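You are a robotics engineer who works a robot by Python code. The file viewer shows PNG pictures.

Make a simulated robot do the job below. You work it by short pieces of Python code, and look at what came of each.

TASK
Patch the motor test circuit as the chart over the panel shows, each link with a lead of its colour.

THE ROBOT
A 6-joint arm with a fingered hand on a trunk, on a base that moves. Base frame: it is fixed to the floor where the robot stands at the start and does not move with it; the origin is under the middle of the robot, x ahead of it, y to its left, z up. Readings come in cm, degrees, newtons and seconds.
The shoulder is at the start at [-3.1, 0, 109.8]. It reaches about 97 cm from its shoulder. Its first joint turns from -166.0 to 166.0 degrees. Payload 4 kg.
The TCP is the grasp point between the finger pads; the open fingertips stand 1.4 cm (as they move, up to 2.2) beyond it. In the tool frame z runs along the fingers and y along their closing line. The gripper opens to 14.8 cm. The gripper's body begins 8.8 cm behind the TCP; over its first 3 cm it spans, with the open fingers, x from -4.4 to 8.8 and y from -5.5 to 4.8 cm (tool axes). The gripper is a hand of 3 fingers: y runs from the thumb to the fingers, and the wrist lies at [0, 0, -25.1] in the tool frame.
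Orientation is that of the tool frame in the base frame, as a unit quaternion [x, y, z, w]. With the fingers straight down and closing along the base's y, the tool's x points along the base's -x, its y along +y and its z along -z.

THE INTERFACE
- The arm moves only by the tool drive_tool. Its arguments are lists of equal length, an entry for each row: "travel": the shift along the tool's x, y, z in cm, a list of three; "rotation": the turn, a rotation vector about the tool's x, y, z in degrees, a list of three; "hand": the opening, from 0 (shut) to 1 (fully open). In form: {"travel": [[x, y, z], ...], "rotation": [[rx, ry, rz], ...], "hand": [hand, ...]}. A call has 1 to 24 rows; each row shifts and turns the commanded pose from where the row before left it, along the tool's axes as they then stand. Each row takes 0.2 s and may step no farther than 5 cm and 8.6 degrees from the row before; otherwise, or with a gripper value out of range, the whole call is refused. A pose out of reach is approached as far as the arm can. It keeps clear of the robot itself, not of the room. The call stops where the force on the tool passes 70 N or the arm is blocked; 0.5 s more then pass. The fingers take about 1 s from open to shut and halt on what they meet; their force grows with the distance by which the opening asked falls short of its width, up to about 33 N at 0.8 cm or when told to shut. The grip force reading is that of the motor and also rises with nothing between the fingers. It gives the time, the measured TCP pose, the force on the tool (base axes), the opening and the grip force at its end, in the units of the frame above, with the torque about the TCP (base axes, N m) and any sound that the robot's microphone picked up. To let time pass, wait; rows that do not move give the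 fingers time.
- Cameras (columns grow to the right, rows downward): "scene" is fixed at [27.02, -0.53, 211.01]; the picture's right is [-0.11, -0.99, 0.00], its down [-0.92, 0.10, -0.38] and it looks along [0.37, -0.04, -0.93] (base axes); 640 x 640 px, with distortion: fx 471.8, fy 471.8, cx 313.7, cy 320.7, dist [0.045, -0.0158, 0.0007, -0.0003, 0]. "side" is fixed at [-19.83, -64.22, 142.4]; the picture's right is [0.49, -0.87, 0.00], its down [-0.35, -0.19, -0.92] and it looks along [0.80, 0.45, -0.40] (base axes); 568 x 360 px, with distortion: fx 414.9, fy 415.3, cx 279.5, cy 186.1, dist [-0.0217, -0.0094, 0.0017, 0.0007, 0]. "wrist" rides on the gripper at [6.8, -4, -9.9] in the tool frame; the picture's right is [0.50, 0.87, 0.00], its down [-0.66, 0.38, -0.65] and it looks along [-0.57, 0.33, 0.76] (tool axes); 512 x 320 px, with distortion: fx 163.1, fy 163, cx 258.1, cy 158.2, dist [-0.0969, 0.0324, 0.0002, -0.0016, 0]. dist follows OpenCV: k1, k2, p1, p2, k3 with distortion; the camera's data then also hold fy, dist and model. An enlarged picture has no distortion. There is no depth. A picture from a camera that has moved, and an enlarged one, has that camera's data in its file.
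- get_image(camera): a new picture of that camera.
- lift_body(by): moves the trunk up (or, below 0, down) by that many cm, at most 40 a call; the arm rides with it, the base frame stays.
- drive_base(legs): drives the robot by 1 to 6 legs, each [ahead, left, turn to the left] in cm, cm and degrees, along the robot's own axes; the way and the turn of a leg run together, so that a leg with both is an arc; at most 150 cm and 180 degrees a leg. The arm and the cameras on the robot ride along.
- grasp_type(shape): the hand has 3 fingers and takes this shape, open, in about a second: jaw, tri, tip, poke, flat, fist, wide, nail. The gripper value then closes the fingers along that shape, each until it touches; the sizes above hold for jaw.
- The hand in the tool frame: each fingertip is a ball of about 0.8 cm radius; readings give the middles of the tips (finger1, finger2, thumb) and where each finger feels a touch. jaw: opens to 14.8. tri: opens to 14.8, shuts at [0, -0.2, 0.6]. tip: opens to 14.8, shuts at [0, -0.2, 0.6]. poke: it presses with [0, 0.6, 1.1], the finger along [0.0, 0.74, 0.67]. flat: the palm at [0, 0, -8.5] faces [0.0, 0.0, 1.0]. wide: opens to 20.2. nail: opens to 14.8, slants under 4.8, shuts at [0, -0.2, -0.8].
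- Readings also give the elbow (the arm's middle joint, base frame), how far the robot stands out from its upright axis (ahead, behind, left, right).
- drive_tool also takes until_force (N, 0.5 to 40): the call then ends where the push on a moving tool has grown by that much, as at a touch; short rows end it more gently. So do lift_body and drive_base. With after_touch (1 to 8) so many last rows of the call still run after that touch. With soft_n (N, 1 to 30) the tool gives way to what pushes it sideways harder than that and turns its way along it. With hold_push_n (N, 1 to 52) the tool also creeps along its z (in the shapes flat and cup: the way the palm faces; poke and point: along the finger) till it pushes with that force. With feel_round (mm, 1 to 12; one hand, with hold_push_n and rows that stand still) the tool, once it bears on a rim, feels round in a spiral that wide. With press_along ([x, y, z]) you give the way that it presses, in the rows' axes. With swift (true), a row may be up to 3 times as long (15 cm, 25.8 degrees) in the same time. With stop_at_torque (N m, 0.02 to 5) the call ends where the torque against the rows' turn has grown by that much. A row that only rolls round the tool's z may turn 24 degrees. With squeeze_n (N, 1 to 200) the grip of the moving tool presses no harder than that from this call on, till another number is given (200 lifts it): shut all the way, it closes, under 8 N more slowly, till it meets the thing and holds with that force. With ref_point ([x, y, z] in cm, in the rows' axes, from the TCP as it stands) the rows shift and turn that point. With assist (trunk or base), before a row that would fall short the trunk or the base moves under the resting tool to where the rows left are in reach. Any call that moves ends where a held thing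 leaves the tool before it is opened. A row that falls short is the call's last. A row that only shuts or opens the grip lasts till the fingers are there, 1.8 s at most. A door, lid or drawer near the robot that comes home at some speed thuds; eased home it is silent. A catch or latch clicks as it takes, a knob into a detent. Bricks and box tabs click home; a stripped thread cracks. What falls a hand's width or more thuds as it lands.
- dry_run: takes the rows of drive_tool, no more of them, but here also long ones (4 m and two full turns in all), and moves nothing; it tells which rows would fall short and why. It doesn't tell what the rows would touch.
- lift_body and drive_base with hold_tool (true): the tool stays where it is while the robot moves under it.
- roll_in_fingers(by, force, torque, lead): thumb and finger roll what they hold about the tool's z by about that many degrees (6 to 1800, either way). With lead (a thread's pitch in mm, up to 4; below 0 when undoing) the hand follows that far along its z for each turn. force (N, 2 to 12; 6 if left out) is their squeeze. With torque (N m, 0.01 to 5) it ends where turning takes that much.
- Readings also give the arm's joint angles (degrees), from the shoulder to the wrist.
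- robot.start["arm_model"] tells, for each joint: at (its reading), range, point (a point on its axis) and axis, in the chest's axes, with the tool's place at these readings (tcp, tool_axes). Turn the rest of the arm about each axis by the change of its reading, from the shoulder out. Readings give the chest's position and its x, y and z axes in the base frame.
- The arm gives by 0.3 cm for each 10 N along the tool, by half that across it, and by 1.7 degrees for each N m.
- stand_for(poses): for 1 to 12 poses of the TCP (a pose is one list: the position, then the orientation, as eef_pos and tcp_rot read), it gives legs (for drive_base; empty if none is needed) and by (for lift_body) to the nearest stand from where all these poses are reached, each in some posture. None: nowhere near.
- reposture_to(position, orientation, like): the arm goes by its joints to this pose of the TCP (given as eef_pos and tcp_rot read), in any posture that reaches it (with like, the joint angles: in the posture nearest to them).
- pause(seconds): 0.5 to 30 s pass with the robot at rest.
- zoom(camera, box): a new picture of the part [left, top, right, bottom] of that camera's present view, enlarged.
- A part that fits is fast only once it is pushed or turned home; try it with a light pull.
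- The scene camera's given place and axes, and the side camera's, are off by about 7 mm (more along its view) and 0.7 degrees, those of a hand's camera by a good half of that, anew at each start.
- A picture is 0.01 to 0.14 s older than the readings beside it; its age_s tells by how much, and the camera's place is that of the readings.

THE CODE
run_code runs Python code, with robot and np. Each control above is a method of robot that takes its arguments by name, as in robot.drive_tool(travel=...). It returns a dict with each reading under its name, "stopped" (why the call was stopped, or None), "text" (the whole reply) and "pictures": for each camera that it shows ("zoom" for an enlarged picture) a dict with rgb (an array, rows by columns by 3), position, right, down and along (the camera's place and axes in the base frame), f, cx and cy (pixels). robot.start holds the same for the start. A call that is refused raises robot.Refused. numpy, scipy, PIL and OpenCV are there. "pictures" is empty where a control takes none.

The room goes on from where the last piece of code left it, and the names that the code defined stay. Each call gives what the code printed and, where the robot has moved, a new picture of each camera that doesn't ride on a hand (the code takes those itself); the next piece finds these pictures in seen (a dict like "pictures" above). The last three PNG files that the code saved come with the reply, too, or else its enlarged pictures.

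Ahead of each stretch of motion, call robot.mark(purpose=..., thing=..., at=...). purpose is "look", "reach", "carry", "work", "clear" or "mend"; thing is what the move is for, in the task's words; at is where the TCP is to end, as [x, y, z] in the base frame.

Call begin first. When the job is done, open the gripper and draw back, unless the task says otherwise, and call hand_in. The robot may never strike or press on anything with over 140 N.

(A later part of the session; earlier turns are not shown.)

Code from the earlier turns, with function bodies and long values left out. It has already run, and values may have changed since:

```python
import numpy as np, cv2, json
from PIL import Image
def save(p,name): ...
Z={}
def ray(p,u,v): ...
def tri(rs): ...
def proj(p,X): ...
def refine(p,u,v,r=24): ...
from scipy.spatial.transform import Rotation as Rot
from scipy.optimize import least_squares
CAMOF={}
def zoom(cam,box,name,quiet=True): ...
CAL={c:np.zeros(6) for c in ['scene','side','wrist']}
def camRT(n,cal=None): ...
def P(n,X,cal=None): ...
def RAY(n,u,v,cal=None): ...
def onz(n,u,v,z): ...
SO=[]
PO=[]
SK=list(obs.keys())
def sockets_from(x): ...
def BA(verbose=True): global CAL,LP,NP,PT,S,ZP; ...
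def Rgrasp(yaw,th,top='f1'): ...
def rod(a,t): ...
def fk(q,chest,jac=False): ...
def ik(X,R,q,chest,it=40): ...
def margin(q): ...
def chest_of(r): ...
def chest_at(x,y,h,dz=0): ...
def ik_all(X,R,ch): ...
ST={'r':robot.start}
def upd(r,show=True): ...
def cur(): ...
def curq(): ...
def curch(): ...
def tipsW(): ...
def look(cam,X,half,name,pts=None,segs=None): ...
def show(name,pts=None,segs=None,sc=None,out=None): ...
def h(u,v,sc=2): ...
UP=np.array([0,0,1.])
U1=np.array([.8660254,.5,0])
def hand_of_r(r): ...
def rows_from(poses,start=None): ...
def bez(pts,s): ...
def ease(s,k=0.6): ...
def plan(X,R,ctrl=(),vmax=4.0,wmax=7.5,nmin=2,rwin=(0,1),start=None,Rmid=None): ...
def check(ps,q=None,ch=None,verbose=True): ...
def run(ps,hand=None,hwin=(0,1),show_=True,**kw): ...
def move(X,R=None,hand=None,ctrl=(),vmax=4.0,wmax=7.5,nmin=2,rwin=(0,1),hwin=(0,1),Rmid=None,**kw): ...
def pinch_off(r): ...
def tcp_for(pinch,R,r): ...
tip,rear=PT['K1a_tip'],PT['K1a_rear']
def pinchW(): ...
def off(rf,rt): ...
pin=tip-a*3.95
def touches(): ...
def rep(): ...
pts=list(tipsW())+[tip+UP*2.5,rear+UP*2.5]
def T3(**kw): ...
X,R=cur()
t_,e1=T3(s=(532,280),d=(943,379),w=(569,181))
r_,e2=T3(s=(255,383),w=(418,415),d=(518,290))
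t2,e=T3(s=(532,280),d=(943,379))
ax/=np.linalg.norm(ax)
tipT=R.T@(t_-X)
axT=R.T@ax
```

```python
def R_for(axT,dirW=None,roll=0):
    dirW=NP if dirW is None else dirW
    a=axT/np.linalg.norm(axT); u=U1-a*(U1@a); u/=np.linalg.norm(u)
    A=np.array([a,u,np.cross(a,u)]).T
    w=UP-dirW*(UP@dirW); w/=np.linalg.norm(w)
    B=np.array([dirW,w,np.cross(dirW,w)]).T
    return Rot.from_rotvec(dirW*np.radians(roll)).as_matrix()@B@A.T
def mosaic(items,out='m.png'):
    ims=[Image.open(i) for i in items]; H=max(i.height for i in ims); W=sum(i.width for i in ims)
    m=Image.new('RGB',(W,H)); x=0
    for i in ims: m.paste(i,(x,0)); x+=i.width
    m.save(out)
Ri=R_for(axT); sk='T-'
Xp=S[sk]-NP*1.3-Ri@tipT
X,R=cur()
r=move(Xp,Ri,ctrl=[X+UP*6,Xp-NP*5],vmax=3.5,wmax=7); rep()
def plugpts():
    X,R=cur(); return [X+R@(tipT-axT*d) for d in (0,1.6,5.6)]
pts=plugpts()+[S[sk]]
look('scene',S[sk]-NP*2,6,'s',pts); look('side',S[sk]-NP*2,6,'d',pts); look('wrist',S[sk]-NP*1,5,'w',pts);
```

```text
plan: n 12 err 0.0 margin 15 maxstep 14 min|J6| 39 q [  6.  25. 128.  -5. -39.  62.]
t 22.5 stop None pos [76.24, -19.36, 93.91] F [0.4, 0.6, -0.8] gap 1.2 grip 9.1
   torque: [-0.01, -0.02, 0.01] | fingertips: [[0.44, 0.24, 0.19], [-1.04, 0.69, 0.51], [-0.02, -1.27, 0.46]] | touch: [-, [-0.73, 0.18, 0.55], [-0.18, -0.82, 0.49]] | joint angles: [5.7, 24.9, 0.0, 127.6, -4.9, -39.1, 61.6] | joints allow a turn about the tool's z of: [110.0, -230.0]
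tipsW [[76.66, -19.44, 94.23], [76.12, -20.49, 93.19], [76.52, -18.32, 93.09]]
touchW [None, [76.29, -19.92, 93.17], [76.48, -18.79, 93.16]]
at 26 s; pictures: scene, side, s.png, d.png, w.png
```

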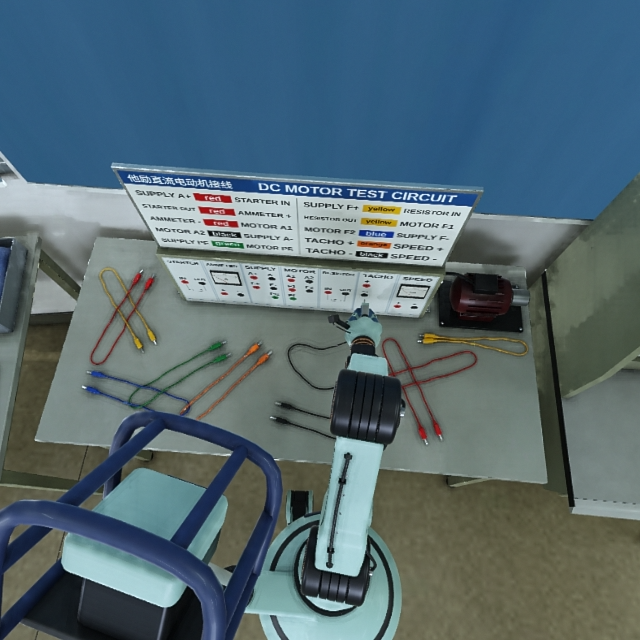

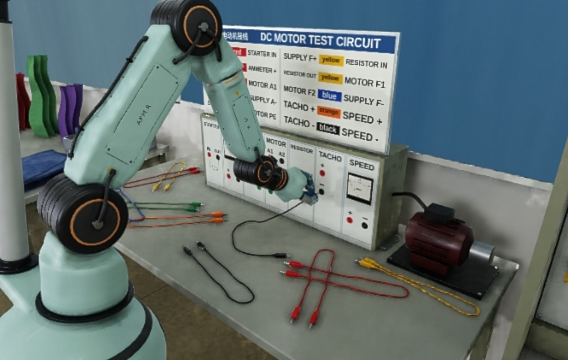

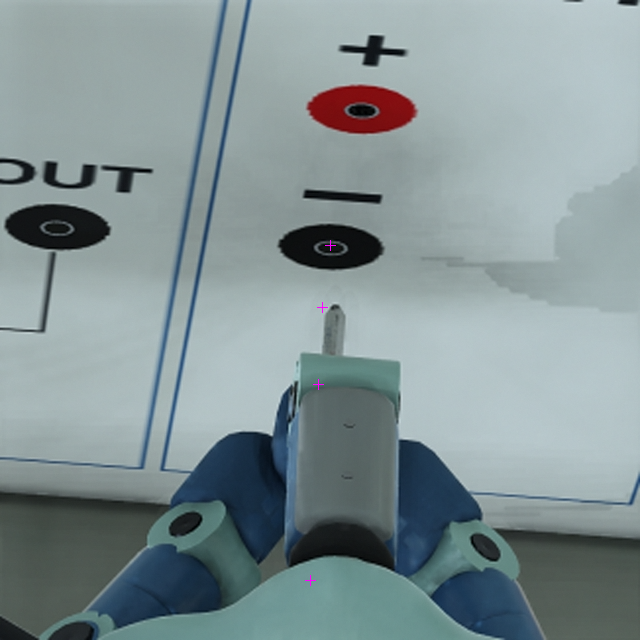

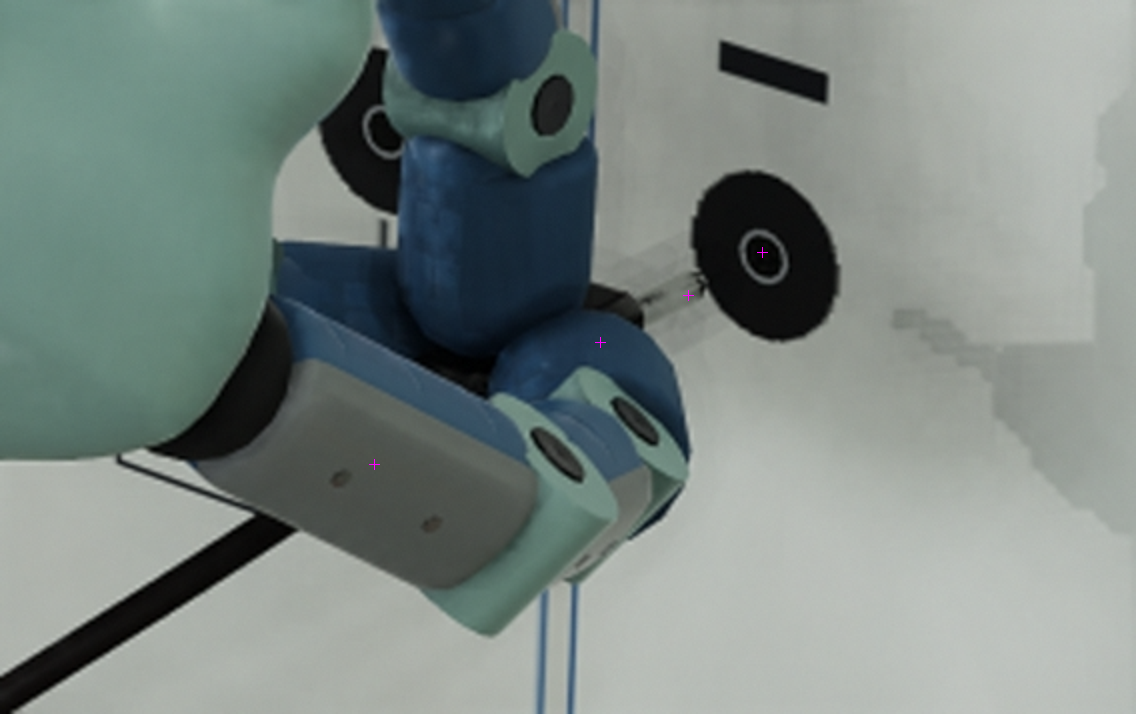

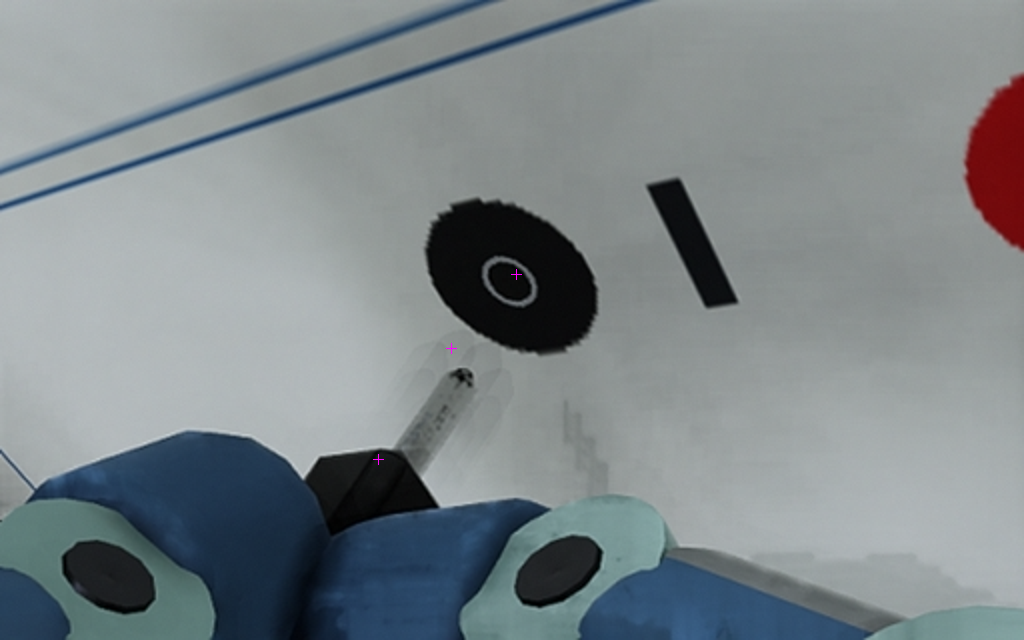

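```python
CNT=[0]
def keep(n):
    CNT[0]+=1; k=f'{n}_{CNT[0]}'; Z[k]={a:b for a,b in Z[n].items() if a!='rgb'}; CAMOF[k]=CAMOF[n]; return k
def px(n,uv): return np.array(uv,float) if CAMOF[n]=='scene' else h(*uv)
FO=[]
def add_free(**kw): FO.append([(keep(n),px(n,uv)) for n,uv in kw.items()])
def add_sock(k,**kw):
    for n,uv in kw.items(): SO.append((k,keep(n),px(n,uv),1.5))
def BA(verbose=True):
    global CAL,S,NP,LP,ZP,PT
    pk=sorted({o[0] for o in PO})
    x0=np.r_[CAL['scene'],CAL['side'],CAL['wrist'],np.arctan2(NP[1],NP[0]),S['SPE']@NP,S['SA+'][2],S['SF+'][2],S['SPE'][2],[S[k]@LP for k in SK],ZP]
    for k in pk: x0=np.r_[x0,PT[k][:2]]
    def f(x):
        cal={'scene':x[0:6],'side':x[6:12],'wrist':x[12:18]}
        s,_,_=sockets_from(x[18:43]); zp=x[43]
        pts={k:np.r_[x[44+2*i:46+2*i],zp] for i,k in enumerate(pk)}
        r=[x[0:6]/[.45,.45,.7,.45,.45,.45],x[6:12]/[.45,.45,.7,.45,.45,.45],x[12:18]/[.25,.25,.35,.25,.25,.25],[(zp-80.72)/0.06]]
        cache={}
        def rt(n):
            if n not in cache: cache[n]=camRT(n,cal)
            return cache[n]
        def pr(n,X):
            R,t=rt(n); p=Z[n]; d=(X-t)@R; return np.array([p['cx']+p['f']*d[0]/d[2],p['cy']+p['f']*d[1]/d[2]])
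        for k,n,uv,sg in SO: r.append((pr(n,s[k])-uv)/sg)
        for k,n,uv,sg in PO: r.append((pr(n,pts[k])-uv)/sg)
        for o in FO:
            rs=[]
            for n,uv in o:
                R,t=rt(n); p=Z[n]; d=R@np.array([(uv[0]-p['cx'])/p['f'],(uv[1]-p['cy'])/p['f'],1.]); rs.append((t,d/np.linalg.norm(d)))
            X=tri(rs)[0]
            for n,uv in o: r.append((pr(n,X)-uv)/2)
        return np.concatenate(r)
    res=least_squares(f,x0,loss='soft_l1',f_scale=2,max_nfev=15)
    x=res.x; CAL={'scene':x[0:6],'side':x[6:12],'wrist':x[12:18]}
    S,NP,LP=sockets_from(x[18:43]); ZP=x[43]; PT={k:np.r_[x[44+2*i:46+2*i],ZP] for i,k in enumerate(pk)}
    sd=np.sqrt(np.diag(np.linalg.inv(res.jac.T@res.jac)))
    if verbose:
        for i,c in enumerate(['scene','side','wrist']): print(c,CAL[c].round(2),sd[6*i:6*i+6].round(2))
        print('yaw',np.degrees(x[18]).round(2),np.degrees(sd[18]).round(2),'d,z',x[19:23].round(2),sd[19:23].round(2),'ZP',ZP.round(2),'rms',np.sqrt(np.mean(res.fun**2)).round(2))
add_sock('T-',w=(510,281)); add_free(s=(335,305),d=(706,286),w=(466,371))
BA()
def nlz(v): return np.array([v@NP,v@LP,v[2]])
t_,e1=T3(s=(335,305),d=(706,286),w=(466,371)); s_,e2=T3(s=(330,247),d=(764,256),w=(510,281))
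print(nlz(t_-s_).round(2),np.round(e1,2),np.round(e2,2),nlz(s_-S['T-']).round(2))
def linedir(**kw):
    N=[]
    for n,(a_,b_) in kw.items():
        v=np.cross(RAY(n,*px(n,a_))[1],RAY(n,*px(n,b_))[1]); N.append(v/np.linalg.norm(v))
    d=np.linalg.svd(np.array(N))[2][-1]; return d*np.sign(d@cur()[1][:,2])
d=linedir(s=((335,305),(332,355)),d=((706,286),(644,313)),w=((466,371),(410,460))); print(np.degrees(np.arcsin(nlz(d)[1:])))
X,R=cur(); print(R.T@(t_-X),tipT)
```

```text
scene [-0.2   0.14  0.76  0.29  0.05  0.26] [0.24 0.21 0.3  0.09 0.11 0.11]
side [ 0.06  0.24 -0.01 -0.19 -0.51 -0.2 ] [0.23 0.19 0.28 0.09 0.12 0.1 ]
wrist [ 0.34 -0.14  0.15  0.04 -0.19  0.09] [0.12 0.1  0.11 0.08 0.13 0.12]
yaw -11.23 0.13 d,z [83.58 98.61 92.82 87.03] [0.11 0.08 0.08 0.08] ZP 80.73 rms 0.36
[-1.25 -0.12  0.08] [0.   0.02 0.02] [0.02 0.01 0.02] [ 0.01 -0.01 -0.03]
[-1.24151429 -2.56597673]
[0.91347671 0.70101792 3.76341757] [0.98676414 0.48357449 3.87947649]
at 26 s; pictures: none, as the robot has not moved
```

```python
robot.mark(purpose='work',thing='black plug into TACHO -',at=(cur()[0]+NP*2.85).tolist())
X,R=cur(); dlt=s_-t_; lat=dlt-NP*(dlt@NP); Xtouch=X+dlt
ps=[(X+lat+NP*d,R) for d in [0.3,0.7,1.0,1.25,1.5,1.75,2.0]]
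r=run(ps,until_force=4); rep()
print('depth',nlz(cur()[0]-Xtouch).round(2),'F',nlz(np.array(r['contact_force'])).round(1))
look('scene',S[sk]-NP*2,6,'s'); look('side',S[sk]-NP*2,6,'d'); look('wrist',S[sk]-NP*1,5,'w');
def small(n,sc=1): 
    show(n,sc=sc); 
small('d'); small('w'); mosaic(['d.png','w.png'])
import os
for f in ['s.png','d.png','w.png']: os.remove(f)
```

```text
t 28.3 stop None pos [78.09, -19.6, 93.88] F [-1.9, 0.5, -0.5] gap 1.16 grip 19.5
   torque: [-0.01, 0.02, -0.02] | fingertips: [[0.06, 0.08, 0.01], [-1.13, 0.5, 0.44], [0.04, -1.22, 0.48]] | touch: [[-0.18, -0.12, 0.65], [-0.8, 0.23, 0.47], [-0.22, -0.78, 0.47]] | joint angles: [5.1, 26.3, 0.0, 123.9, -4.1, -36.8, 61.4] | joints allow a turn about the tool's z of: [110.0, -230.0]
tipsW [[78.14, -19.65, 93.95], [77.85, -20.58, 93.05], [78.42, -18.59, 93.12]]
touchW [[78.51, -19.69, 93.35], [78.04, -20.22, 93.15], [78.3, -19.08, 93.13]]
depth [0.61 0.01 0.05] F [-2.   0.1 -0.5]
at 29 s; pictures: scene, side, m.png
```

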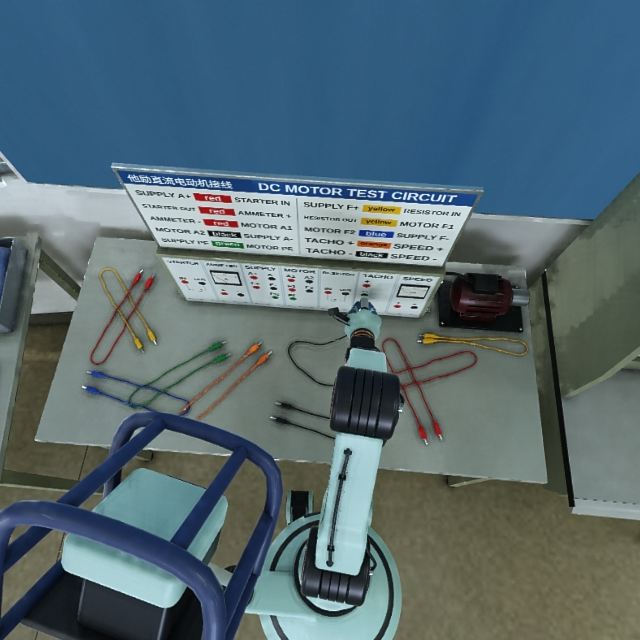

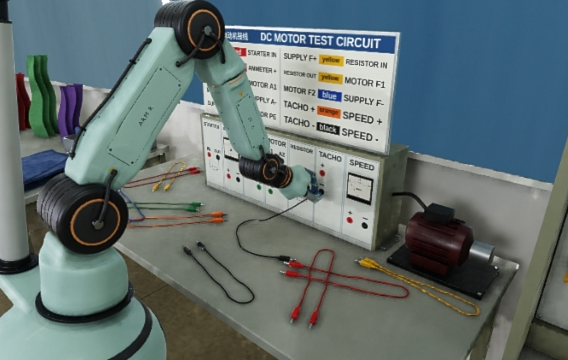

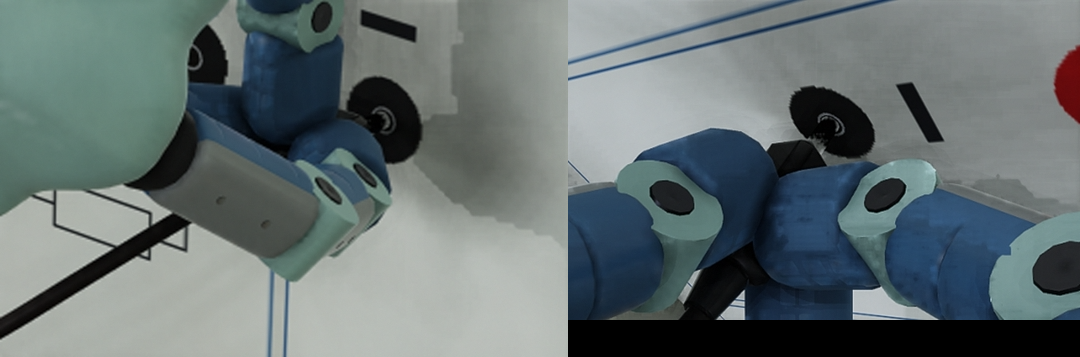

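```python
X,R=cur()
ps=[(X+NP*d,R) for d in np.arange(0.2,1.81,0.2)]
r=run(ps,until_force=12); rep()
print('depth',nlz(cur()[0]-Xtouch).round(2),'F',nlz(np.array(r['contact_force'])).round(1))
look('scene',S[sk]-NP*2,6,'s'); look('side',S[sk]-NP*2,5,'d'); look('wrist',S[sk]-NP*1,4,'w');
```

```text
t 31.5 stop stopped in row 9: the force on the tool changed by as much as was asked; the commanded pose now lies on the row's line, as far along as the tool got pos [79.22, -19.91, 93.89] F [-5.4, 0.9, 2.4] gap 1.26 grip 24.1
   torque: [-0.01, 0.0, 0.04] | fingertips: [[0.07, -0.05, -0.11], [-1.13, 0.5, 0.44], [0.04, -1.22, 0.48]] | touch: [[-0.16, -0.36, 0.66], [-0.81, 0.22, 0.58], [-0.14, -0.8, 0.57]] | joint angles: [5.1, 27.2, 0.0, 121.6, -4.4, -35.2, 61.6] | joints allow a turn about the tool's z of: [110.0, -230.0] | heard: snap | stopped in row 9: the force on the tool changed by as much as was asked; the commanded pose now lies on the row's line, as far along as the tool got
tipsW [[79.17, -19.82, 93.98], [78.98, -20.9, 93.06], [79.55, -18.9, 93.13]]
touchW [[79.64, -19.78, 93.26], [79.25, -20.54, 93.09], [79.55, -19.36, 93.13]]
depth [ 1.78 -0.08  0.06] F [-5.5 -0.2  2.4]
at 32 s; pictures: scene, side, s.png, d.png, w.png
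```

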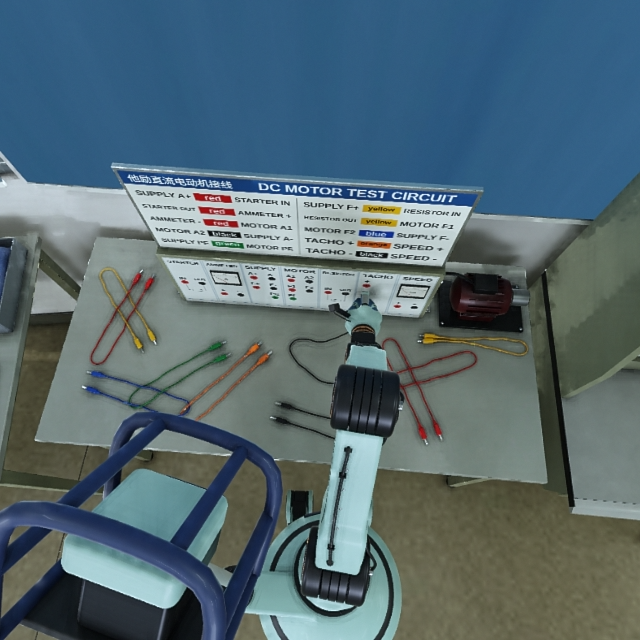

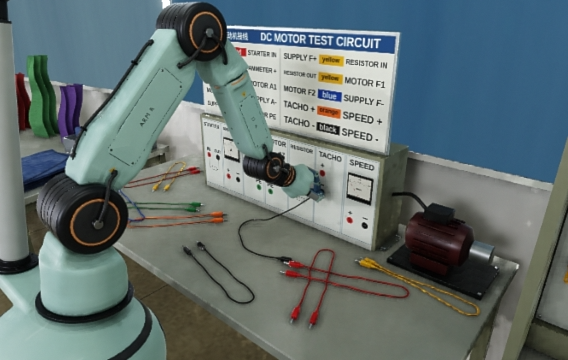

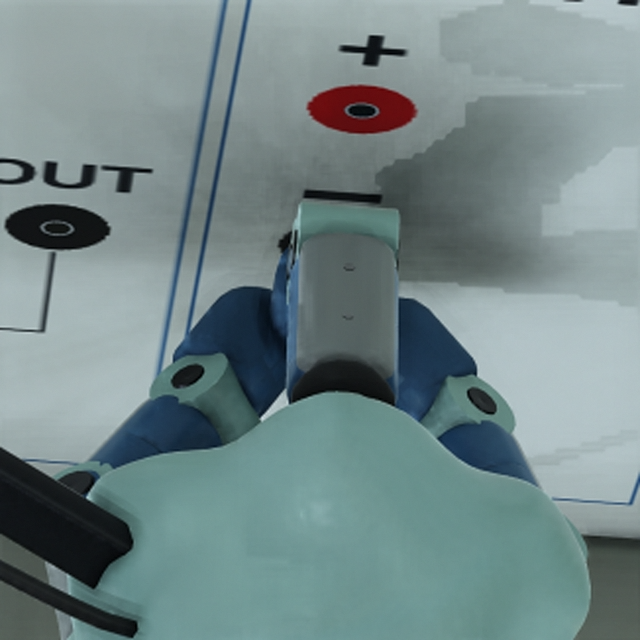

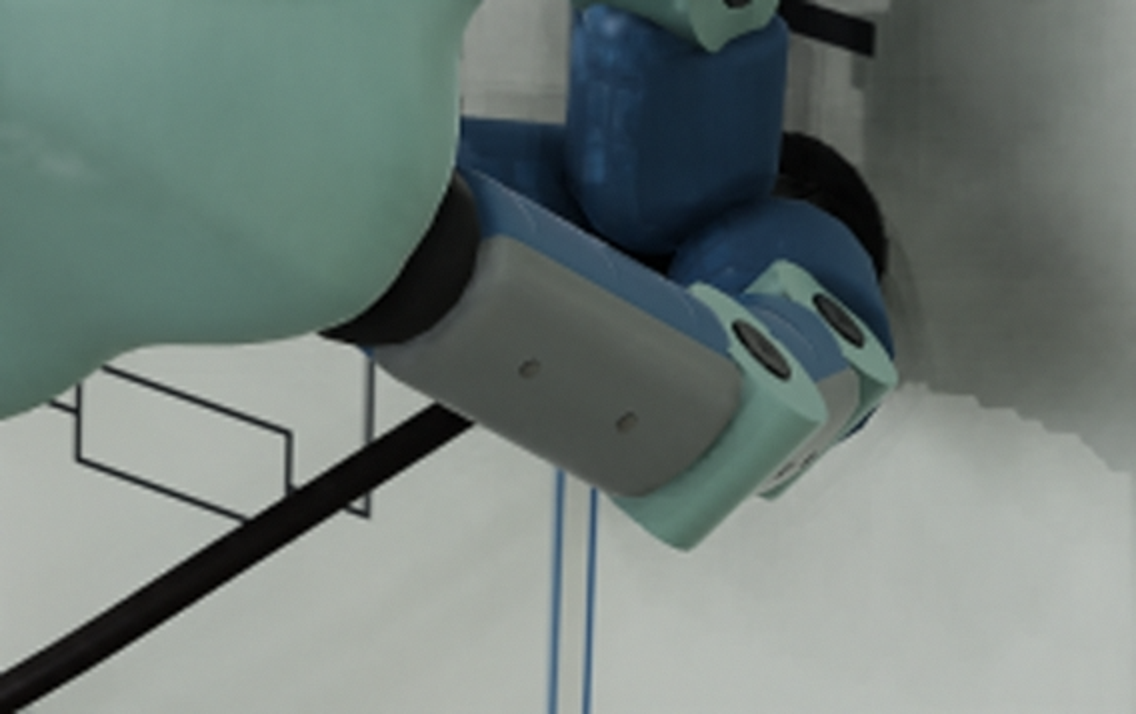

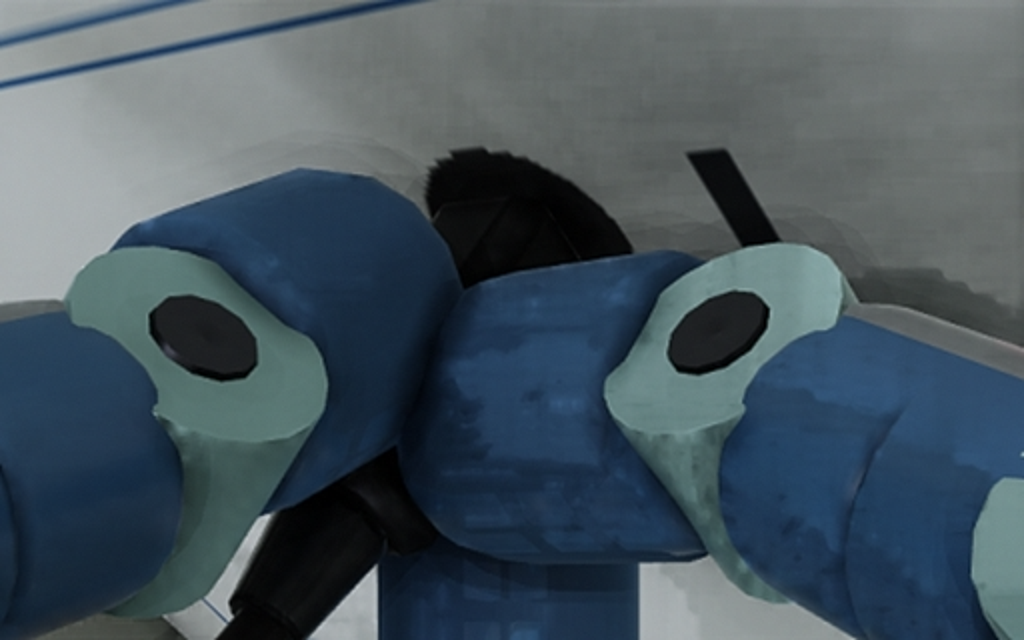

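```python
X,R=cur(); Xhome=X
r=run([(X-NP*d,R) for d in [0.1,0.2,0.3,0.4]],until_force=7); rep()
print('depth',nlz(cur()[0]-Xtouch).round(2),'F',nlz(np.array(r['contact_force'])).round(1))
for f in ['s.png','d.png','w.png']: os.remove(f)
look('side',[65,-17,80.7],9,'d');
```

```text
t 32.8 stop None pos [79.17, -19.87, 93.89] F [1.8, -3.2, 0.3] gap 1.23 grip 23.0
   torque: [-0.03, 0.0, 0.01] | fingertips: [[0.07, -0.05, -0.11], [-1.13, 0.5, 0.44], [0.04, -1.22, 0.48]] | touch: [[-0.19, -0.2, 0.7], [-0.82, 0.2, 0.56], [-0.25, -0.83, 0.55]] | joint angles: [5.0, 27.1, 0.0, 121.9, -4.1, -35.6, 61.4] | joints allow a turn about the tool's z of: [110.0, -230.0]
tipsW [[79.12, -19.78, 93.98], [78.93, -20.86, 93.06], [79.5, -18.86, 93.13]]
touchW [[79.62, -19.9, 93.29], [79.18, -20.49, 93.09], [79.42, -19.34, 93.05]]
depth [ 1.72 -0.05  0.06] F [ 2.4 -2.8  0.3]
at 33 s; pictures: scene, side, d.png
```

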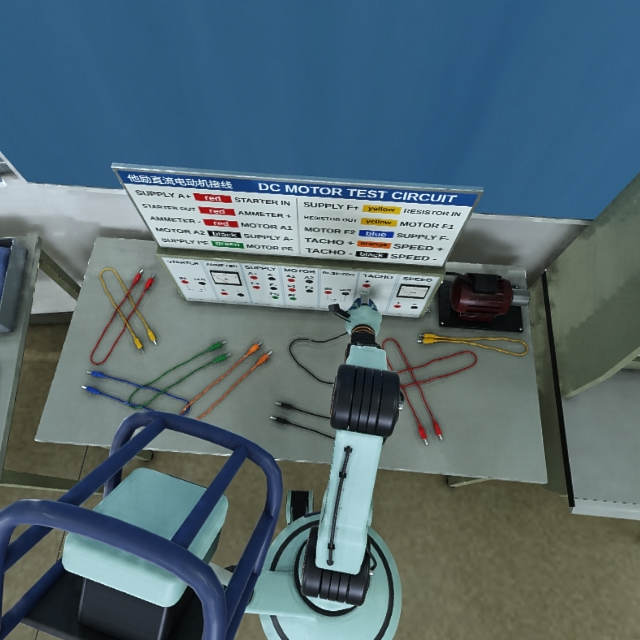

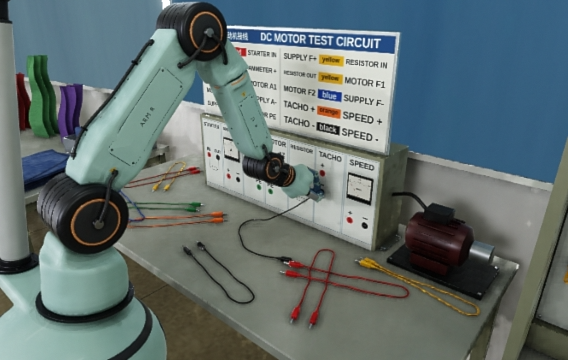

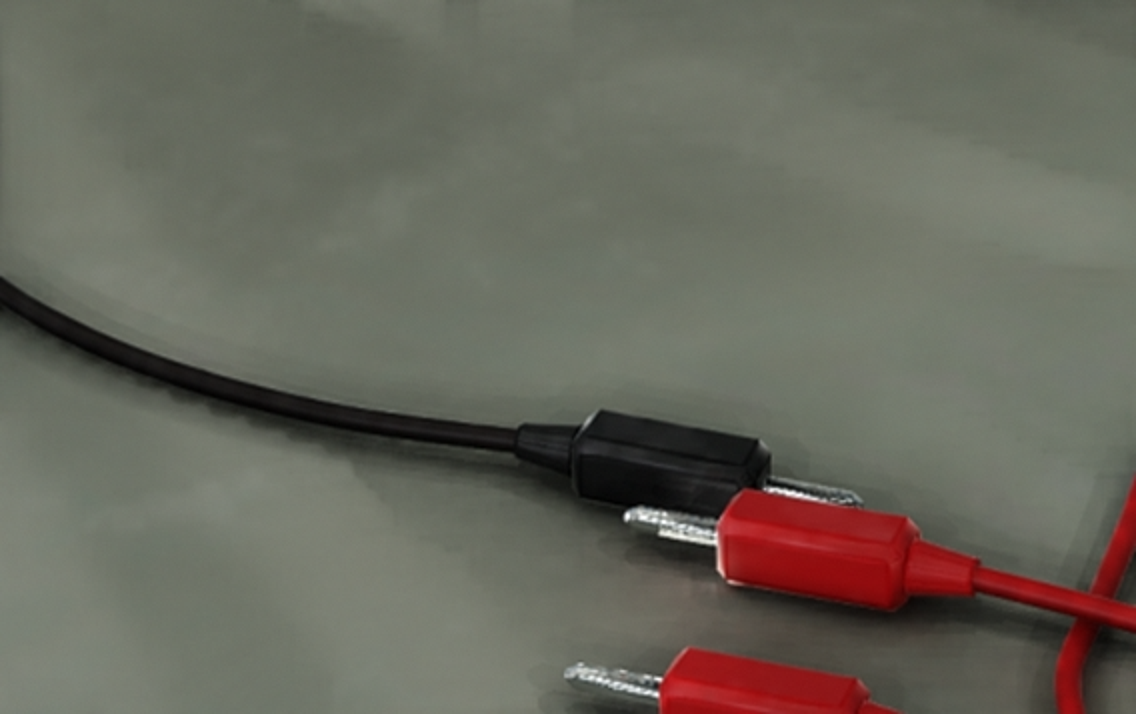

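```python
def onp(n,uv,z=None): return onz(n,*px(n,uv),ZP if z is None else z)
bt,br=onp('d',(862,500)),onp('d',(518,441)); rt_,rr=onp('d',(624,516)),onp('d',(977,576))
def yawof(t,r): return np.degrees(np.arctan2(t[1]-r[1],t[0]-r[0]))
print(bt,br,np.linalg.norm(bt-br),yawof(bt,br)); print(rt_,rr,np.linalg.norm(rt_-rr),yawof(rt_,rr),PT['R2a_tip'])
a=(bt-br)/np.linalg.norm(bt-br); l=np.cross(UP,a); pin=bt-a*3.85
for p_ in [rt_,rr,PT['R2b_tip']]: print((p_-pin)@a,(p_-pin)@l)
look('scene',pin,12,'s',[bt,br,rt_]); os.remove('d.png')
```

```text
[ 62.1217499  -22.75197914  80.72509026] [ 60.90646842 -17.33962756  80.72509026] 5.547112646265731 -77.34478507478961
[ 59.92748994 -19.78418506  80.72509026] [ 61.17921365 -25.20228362  80.72509026] 5.560809667872604 103.00860474635373 [ 59.97193493 -19.7358898   80.72509026]
0.47357885119757553 -1.49075775630227
6.034282747374792 -1.4564599233540283
0.8245073316542731 -5.679023592883371
at 33 s; pictures: s.png
```

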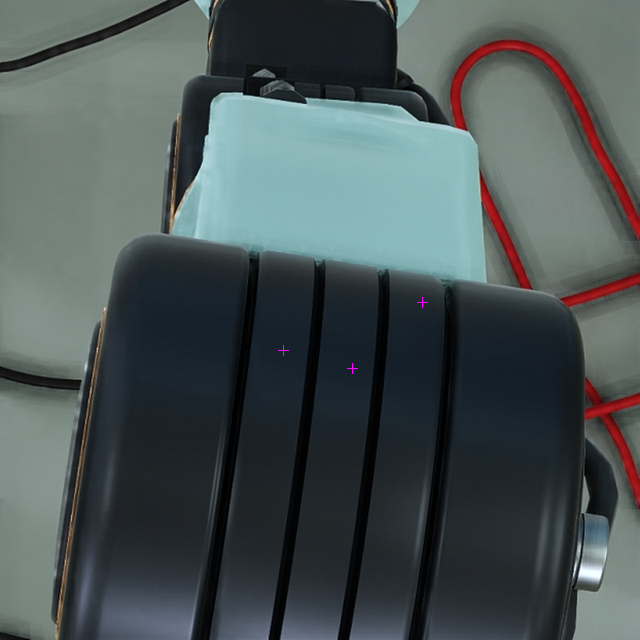

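```python
TIPT0=np.array([0.92,0.62,3.80]); AXT0=axT.copy()
def grasp_pose(tip,rear,back=3.85,th=52):
    a=tip-rear; a[2]=0; a/=np.linalg.norm(a); Rg=Rgrasp(yawof(tip,rear),th)
    pin=tip-a*back; Xg=pin-Rg@off(1.3,1.3); Xg[2]=81.68+(tip[2]-ZP)
    return Xg,Rg,a
def release_rows(up=2.0,back=3.0):
    X,R=cur()
    ps=[(X,R),(X,R),(X-NP*0.35+UP*0.15,R),(X-NP*1.3+UP*0.8,R),(X-NP*back+UP*up,R)]
    hs=[2.3/14.8]*4+[2.9/14.8]
    return ps,hs
def run2(ps,hs,**kw):
    n=len(ps); k=int(np.ceil(n/24)); m=int(np.ceil(n/k)); start=None
    for i in range(0,n,m):
        tr,ro=rows_from(ps[i:i+m])
        r=robot.drive_tool(travel=tr,rotation=ro,hand=[float(x) for x in hs[i:i+m]],**kw); ST['hand']=hs[min(i+m,n)-1]
        upd(r,(i+m>=n or bool(r['stopped'])))
        if r['stopped']: break
    return r
def release(thing):
    ps,hs=release_rows(); robot.mark(purpose='clear',thing=thing,at=ps[-1][0].tolist()); return run2(ps,hs)
def hover(tip,rear,thing,ctrl=None,hz=3.2,hb=1.5,gap=3.0,Rmid=None,th=52,rwin=(0,1),dry=False):
    Xg,Rg,a=grasp_pose(tip,rear,th=th); Xh=Xg+UP*hz-a*hb; X,R=cur()
    if ctrl is None: ctrl=[X-NP*5+UP*2,Xh+UP*7-a*2]
    ps=plan(Xh,Rg,ctrl,vmax=4.2,wmax=7.8,nmin=4,Rmid=Rmid,rwin=rwin)
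    ok=check(ps)
    if dry: return ps
    if not ok: raise Exception('infeasible')
    robot.mark(purpose='reach',thing=thing,at=Xg.tolist())
    return run(ps,hand=gap/14.8)
def clean():
    for f in os.listdir('.'):
        if f.endswith('.png'): os.remove(f)
def view_plug(tip,rear,cams='sdw'):
    c=(tip+rear)/2
    if 's' in cams: look('scene',c,6,'s',[tip,rear])
    if 'd' in cams: look('side',c,6,'d',[tip,rear])
    if 'w' in cams: look('wrist',c,6,'w',[tip,rear])
clean()
release('black plug in TACHO -')
hover(bt,br,'black lead, second plug')
view_plug(bt,br,'dw'); look('side',S['T-']-NP*2,6,'d2');
```

```text
t 35.0 stop None pos [76.06, -19.36, 95.76] F [-0.4, 0.3, 0.3] gap 2.87 grip 0.1
   torque: [0.0, -0.01, -0.03] | fingertips: [[1.94, 1.12, 0.6], [-1.91, 1.15, 0.58], [-0.07, -2.2, 0.6]] | joint angles: [5.6, 21.9, 0.0, 128.1, -5.0, -36.5, 61.8] | joints allow a turn about the tool's z of: [110.0, -230.0]
plan: n 11 err 0.0 margin 10 maxstep 13 min|J6| 36 q [-18.  36. 126.  92. -54.  48.]
t 37.5 stop None pos [60.83, -17.5, 84.86] F [-0.3, -1.1, -0.3] gap 2.99 grip 0.1
   torque: [0.03, -0.03, -0.01] | fingertips: [[1.94, 1.12, 0.6], [-2.08, 1.08, 0.63], [0.02, -2.32, 0.62]] | joint angles: [-18.4, 36.3, 0.0, 126.1, 91.2, -54.6, 48.6] | joints allow a turn about the tool's z of: [120.0, -220.0]
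at 38 s; pictures: scene, side, d.png, w.png, d2.png
```

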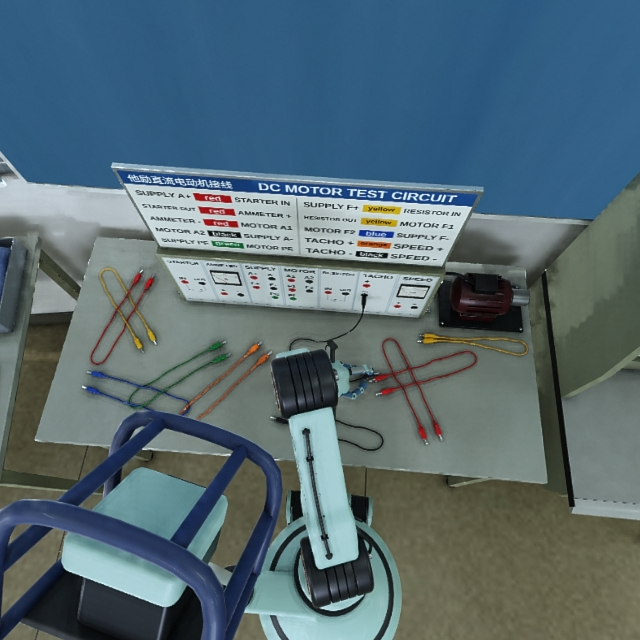

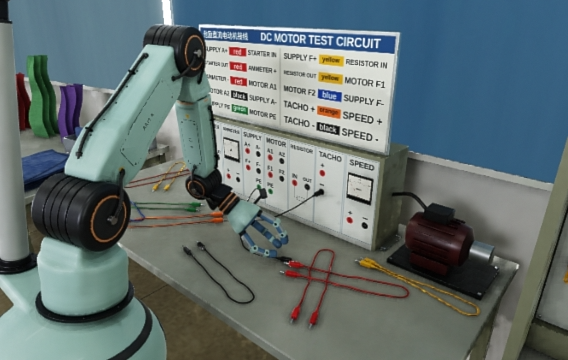

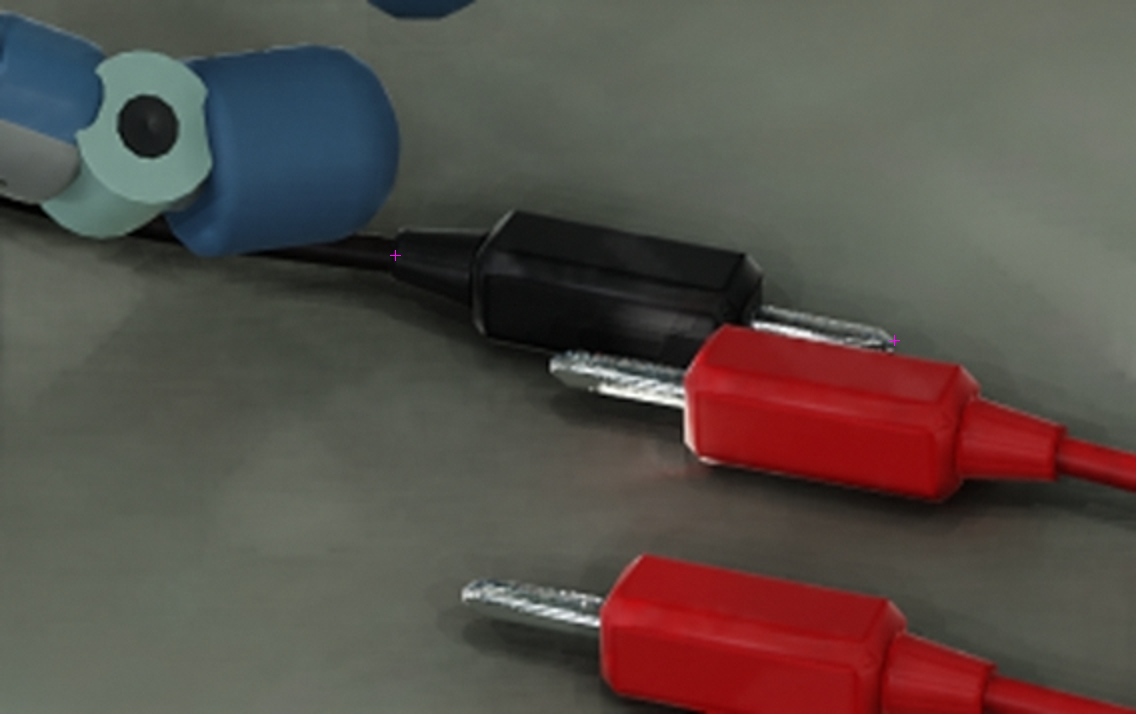

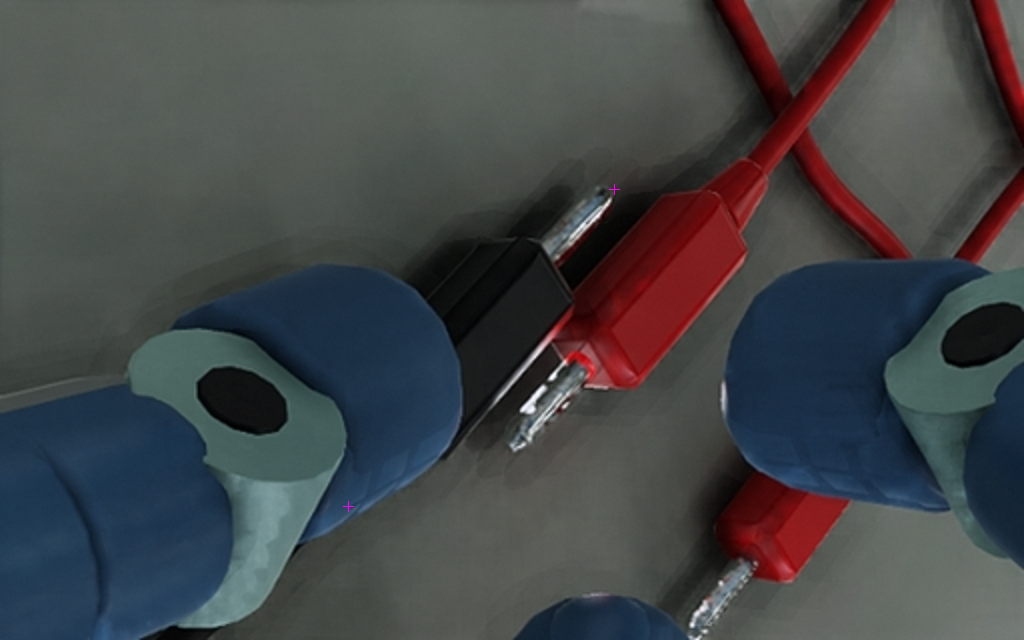

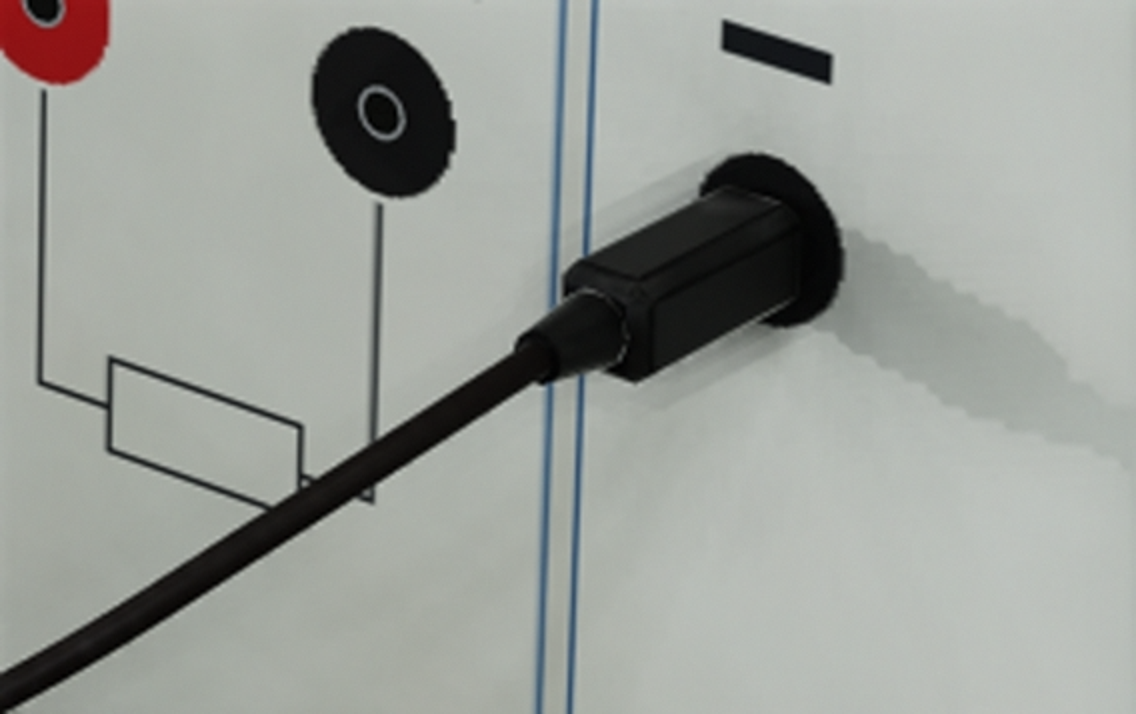

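```python
def pick(tip,rear,gap=3.0,slide=0.0,back=3.85,th=52,dz=0,gap2=2.0):
    Xg,Rg,a=grasp_pose(tip,rear,back,th); Xg=Xg+UP*dz; X,R=cur()
    A=Xg+UP*0.7-a*slide
    ps=plan(A,Rg,vmax=1.2,wmax=5,nmin=3); hs=[gap/14.8]*len(ps)
    if slide>0:
        n=int(np.ceil(slide/0.6))
        for i in range(1,n+1): ps.append((A+a*slide*i/n-UP*0.1*i/n,Rg)); hs.append(gap/14.8)
    ps+=[(Xg+UP*0.3,Rg),(Xg+UP*0.1,Rg),(Xg,Rg)]; hs+=[gap/14.8,gap2/14.8,gap2/14.8]
    ps+=[(Xg-UP*0.05,Rg)]*5; hs+=[0.7/14.8]*5
    r=run2(ps,hs); rep(); print('err',np.round([(cur()[0]-Xg)@a,(cur()[0]-Xg)@np.cross(UP,a),(cur()[0]-Xg)[2]],2))
    return r
def held():
    t=touches(); return t[1] is not None and t[2] is not None and 0.85<ST['r']['finger_gap']<1.7
clean()
pick(bt,br,slide=1.1)
view_plug(bt,br,'dw')
```

```text
t 40.7 stop None pos [61.45, -18.9, 81.79] F [1.5, 1.3, 5.1] gap 1.8 grip 4.5
   mean force: [-0.03, 0.11, 3.15] | torque: [0.01, -0.02, -0.02] | fingertips: [[-0.01, 0.08, -0.28], [-0.21, 0.89, 0.09], [-0.09, -1.04, 0.16]] | joint angles: [-16.1, 41.2, 0.0, 123.6, 87.5, -54.0, 51.1] | joints allow a turn about the tool's z of: [120.0, -220.0]
tipsW [[61.33, -18.72, 81.99], [60.65, -19.32, 81.95], [62.23, -18.48, 81.22]]
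touchW [None, None, None]
err [-0.07  0.19  0.11]
at 41 s; pictures: scene, side, d.png, w.png
```

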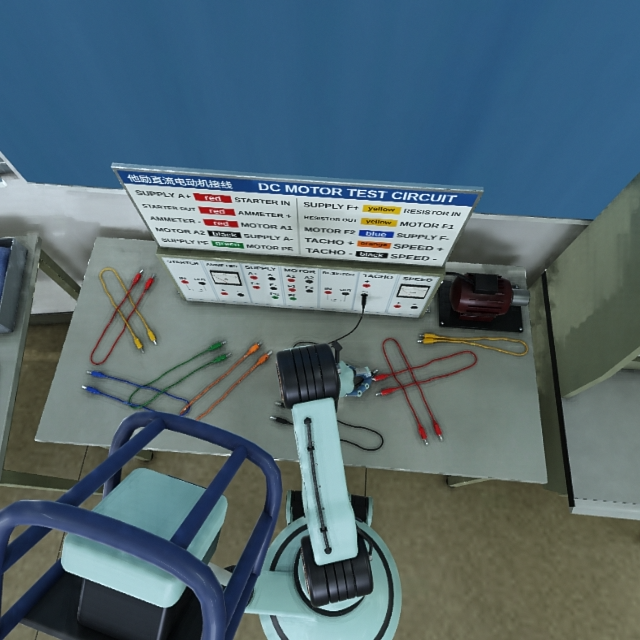

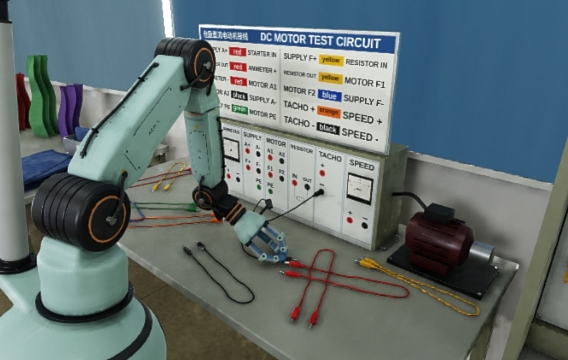

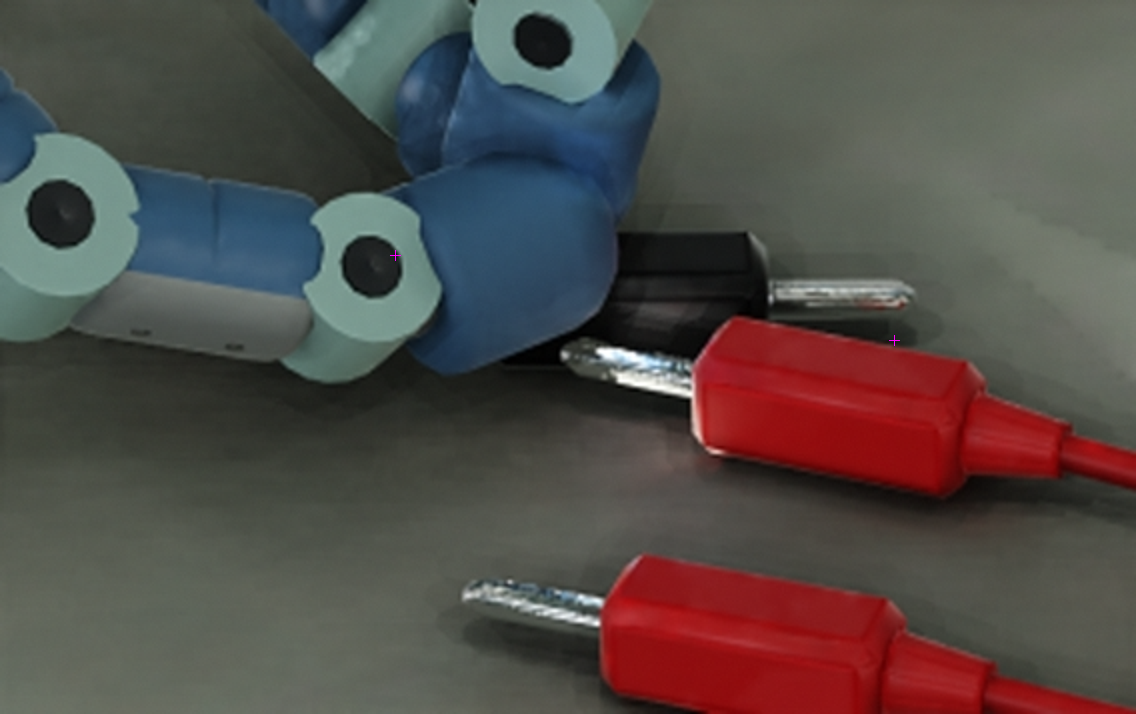

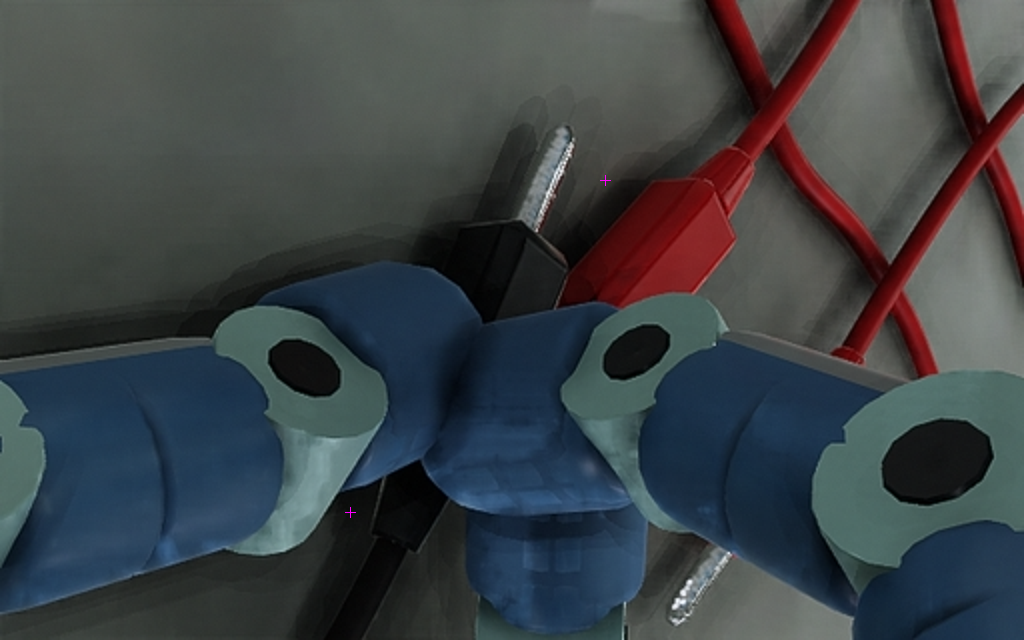

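```python
X,R=cur(); a=(bt-br)/np.linalg.norm(bt-br); l=np.cross(UP,a)
dv=l*1.5-a*0.7
robot.mark(purpose='mend',thing='black lead, second plug: slide it clear of the red plug',at=(X+dv).tolist())
ps=[(X+dv*s,R) for s in [0.2,0.45,0.7,0.9,1,1]]; hs=[0.7/14.8]*6
ps+=[(X+dv+UP*0.6,R),(X+dv+UP*1.6,R),(X+dv+UP*2.2,R),(X+dv+UP*2.2,R)]; hs+=[0.7/14.8,3/14.8,3/14.8,3/14.8]
r=run2(ps,hs); clean(); view_plug(bt+dv,br+dv,'dw')
```

```text
t 41.5 stop stopped in row 2: the held thing left the tool; the commanded pose is now the measured one pos [61.5, -18.79, 82.06] F [1.7, -0.3, 3.0] gap 0.85 grip 32.8
   torque: [-0.01, 0.0, -0.01] | fingertips: [[0.7, -0.01, 0.25], [-0.11, 0.68, 0.05], [-0.05, -0.75, 0.26]] | joint angles: [-16.2, 41.1, 0.0, 123.5, 87.9, -54.0, 50.6] | joints allow a turn about the tool's z of: [120.0, -220.0] | stopped in row 2: the held thing left the tool; the commanded pose is now the measured one
at 42 s; pictures: scene, side, d.png, w.png
```

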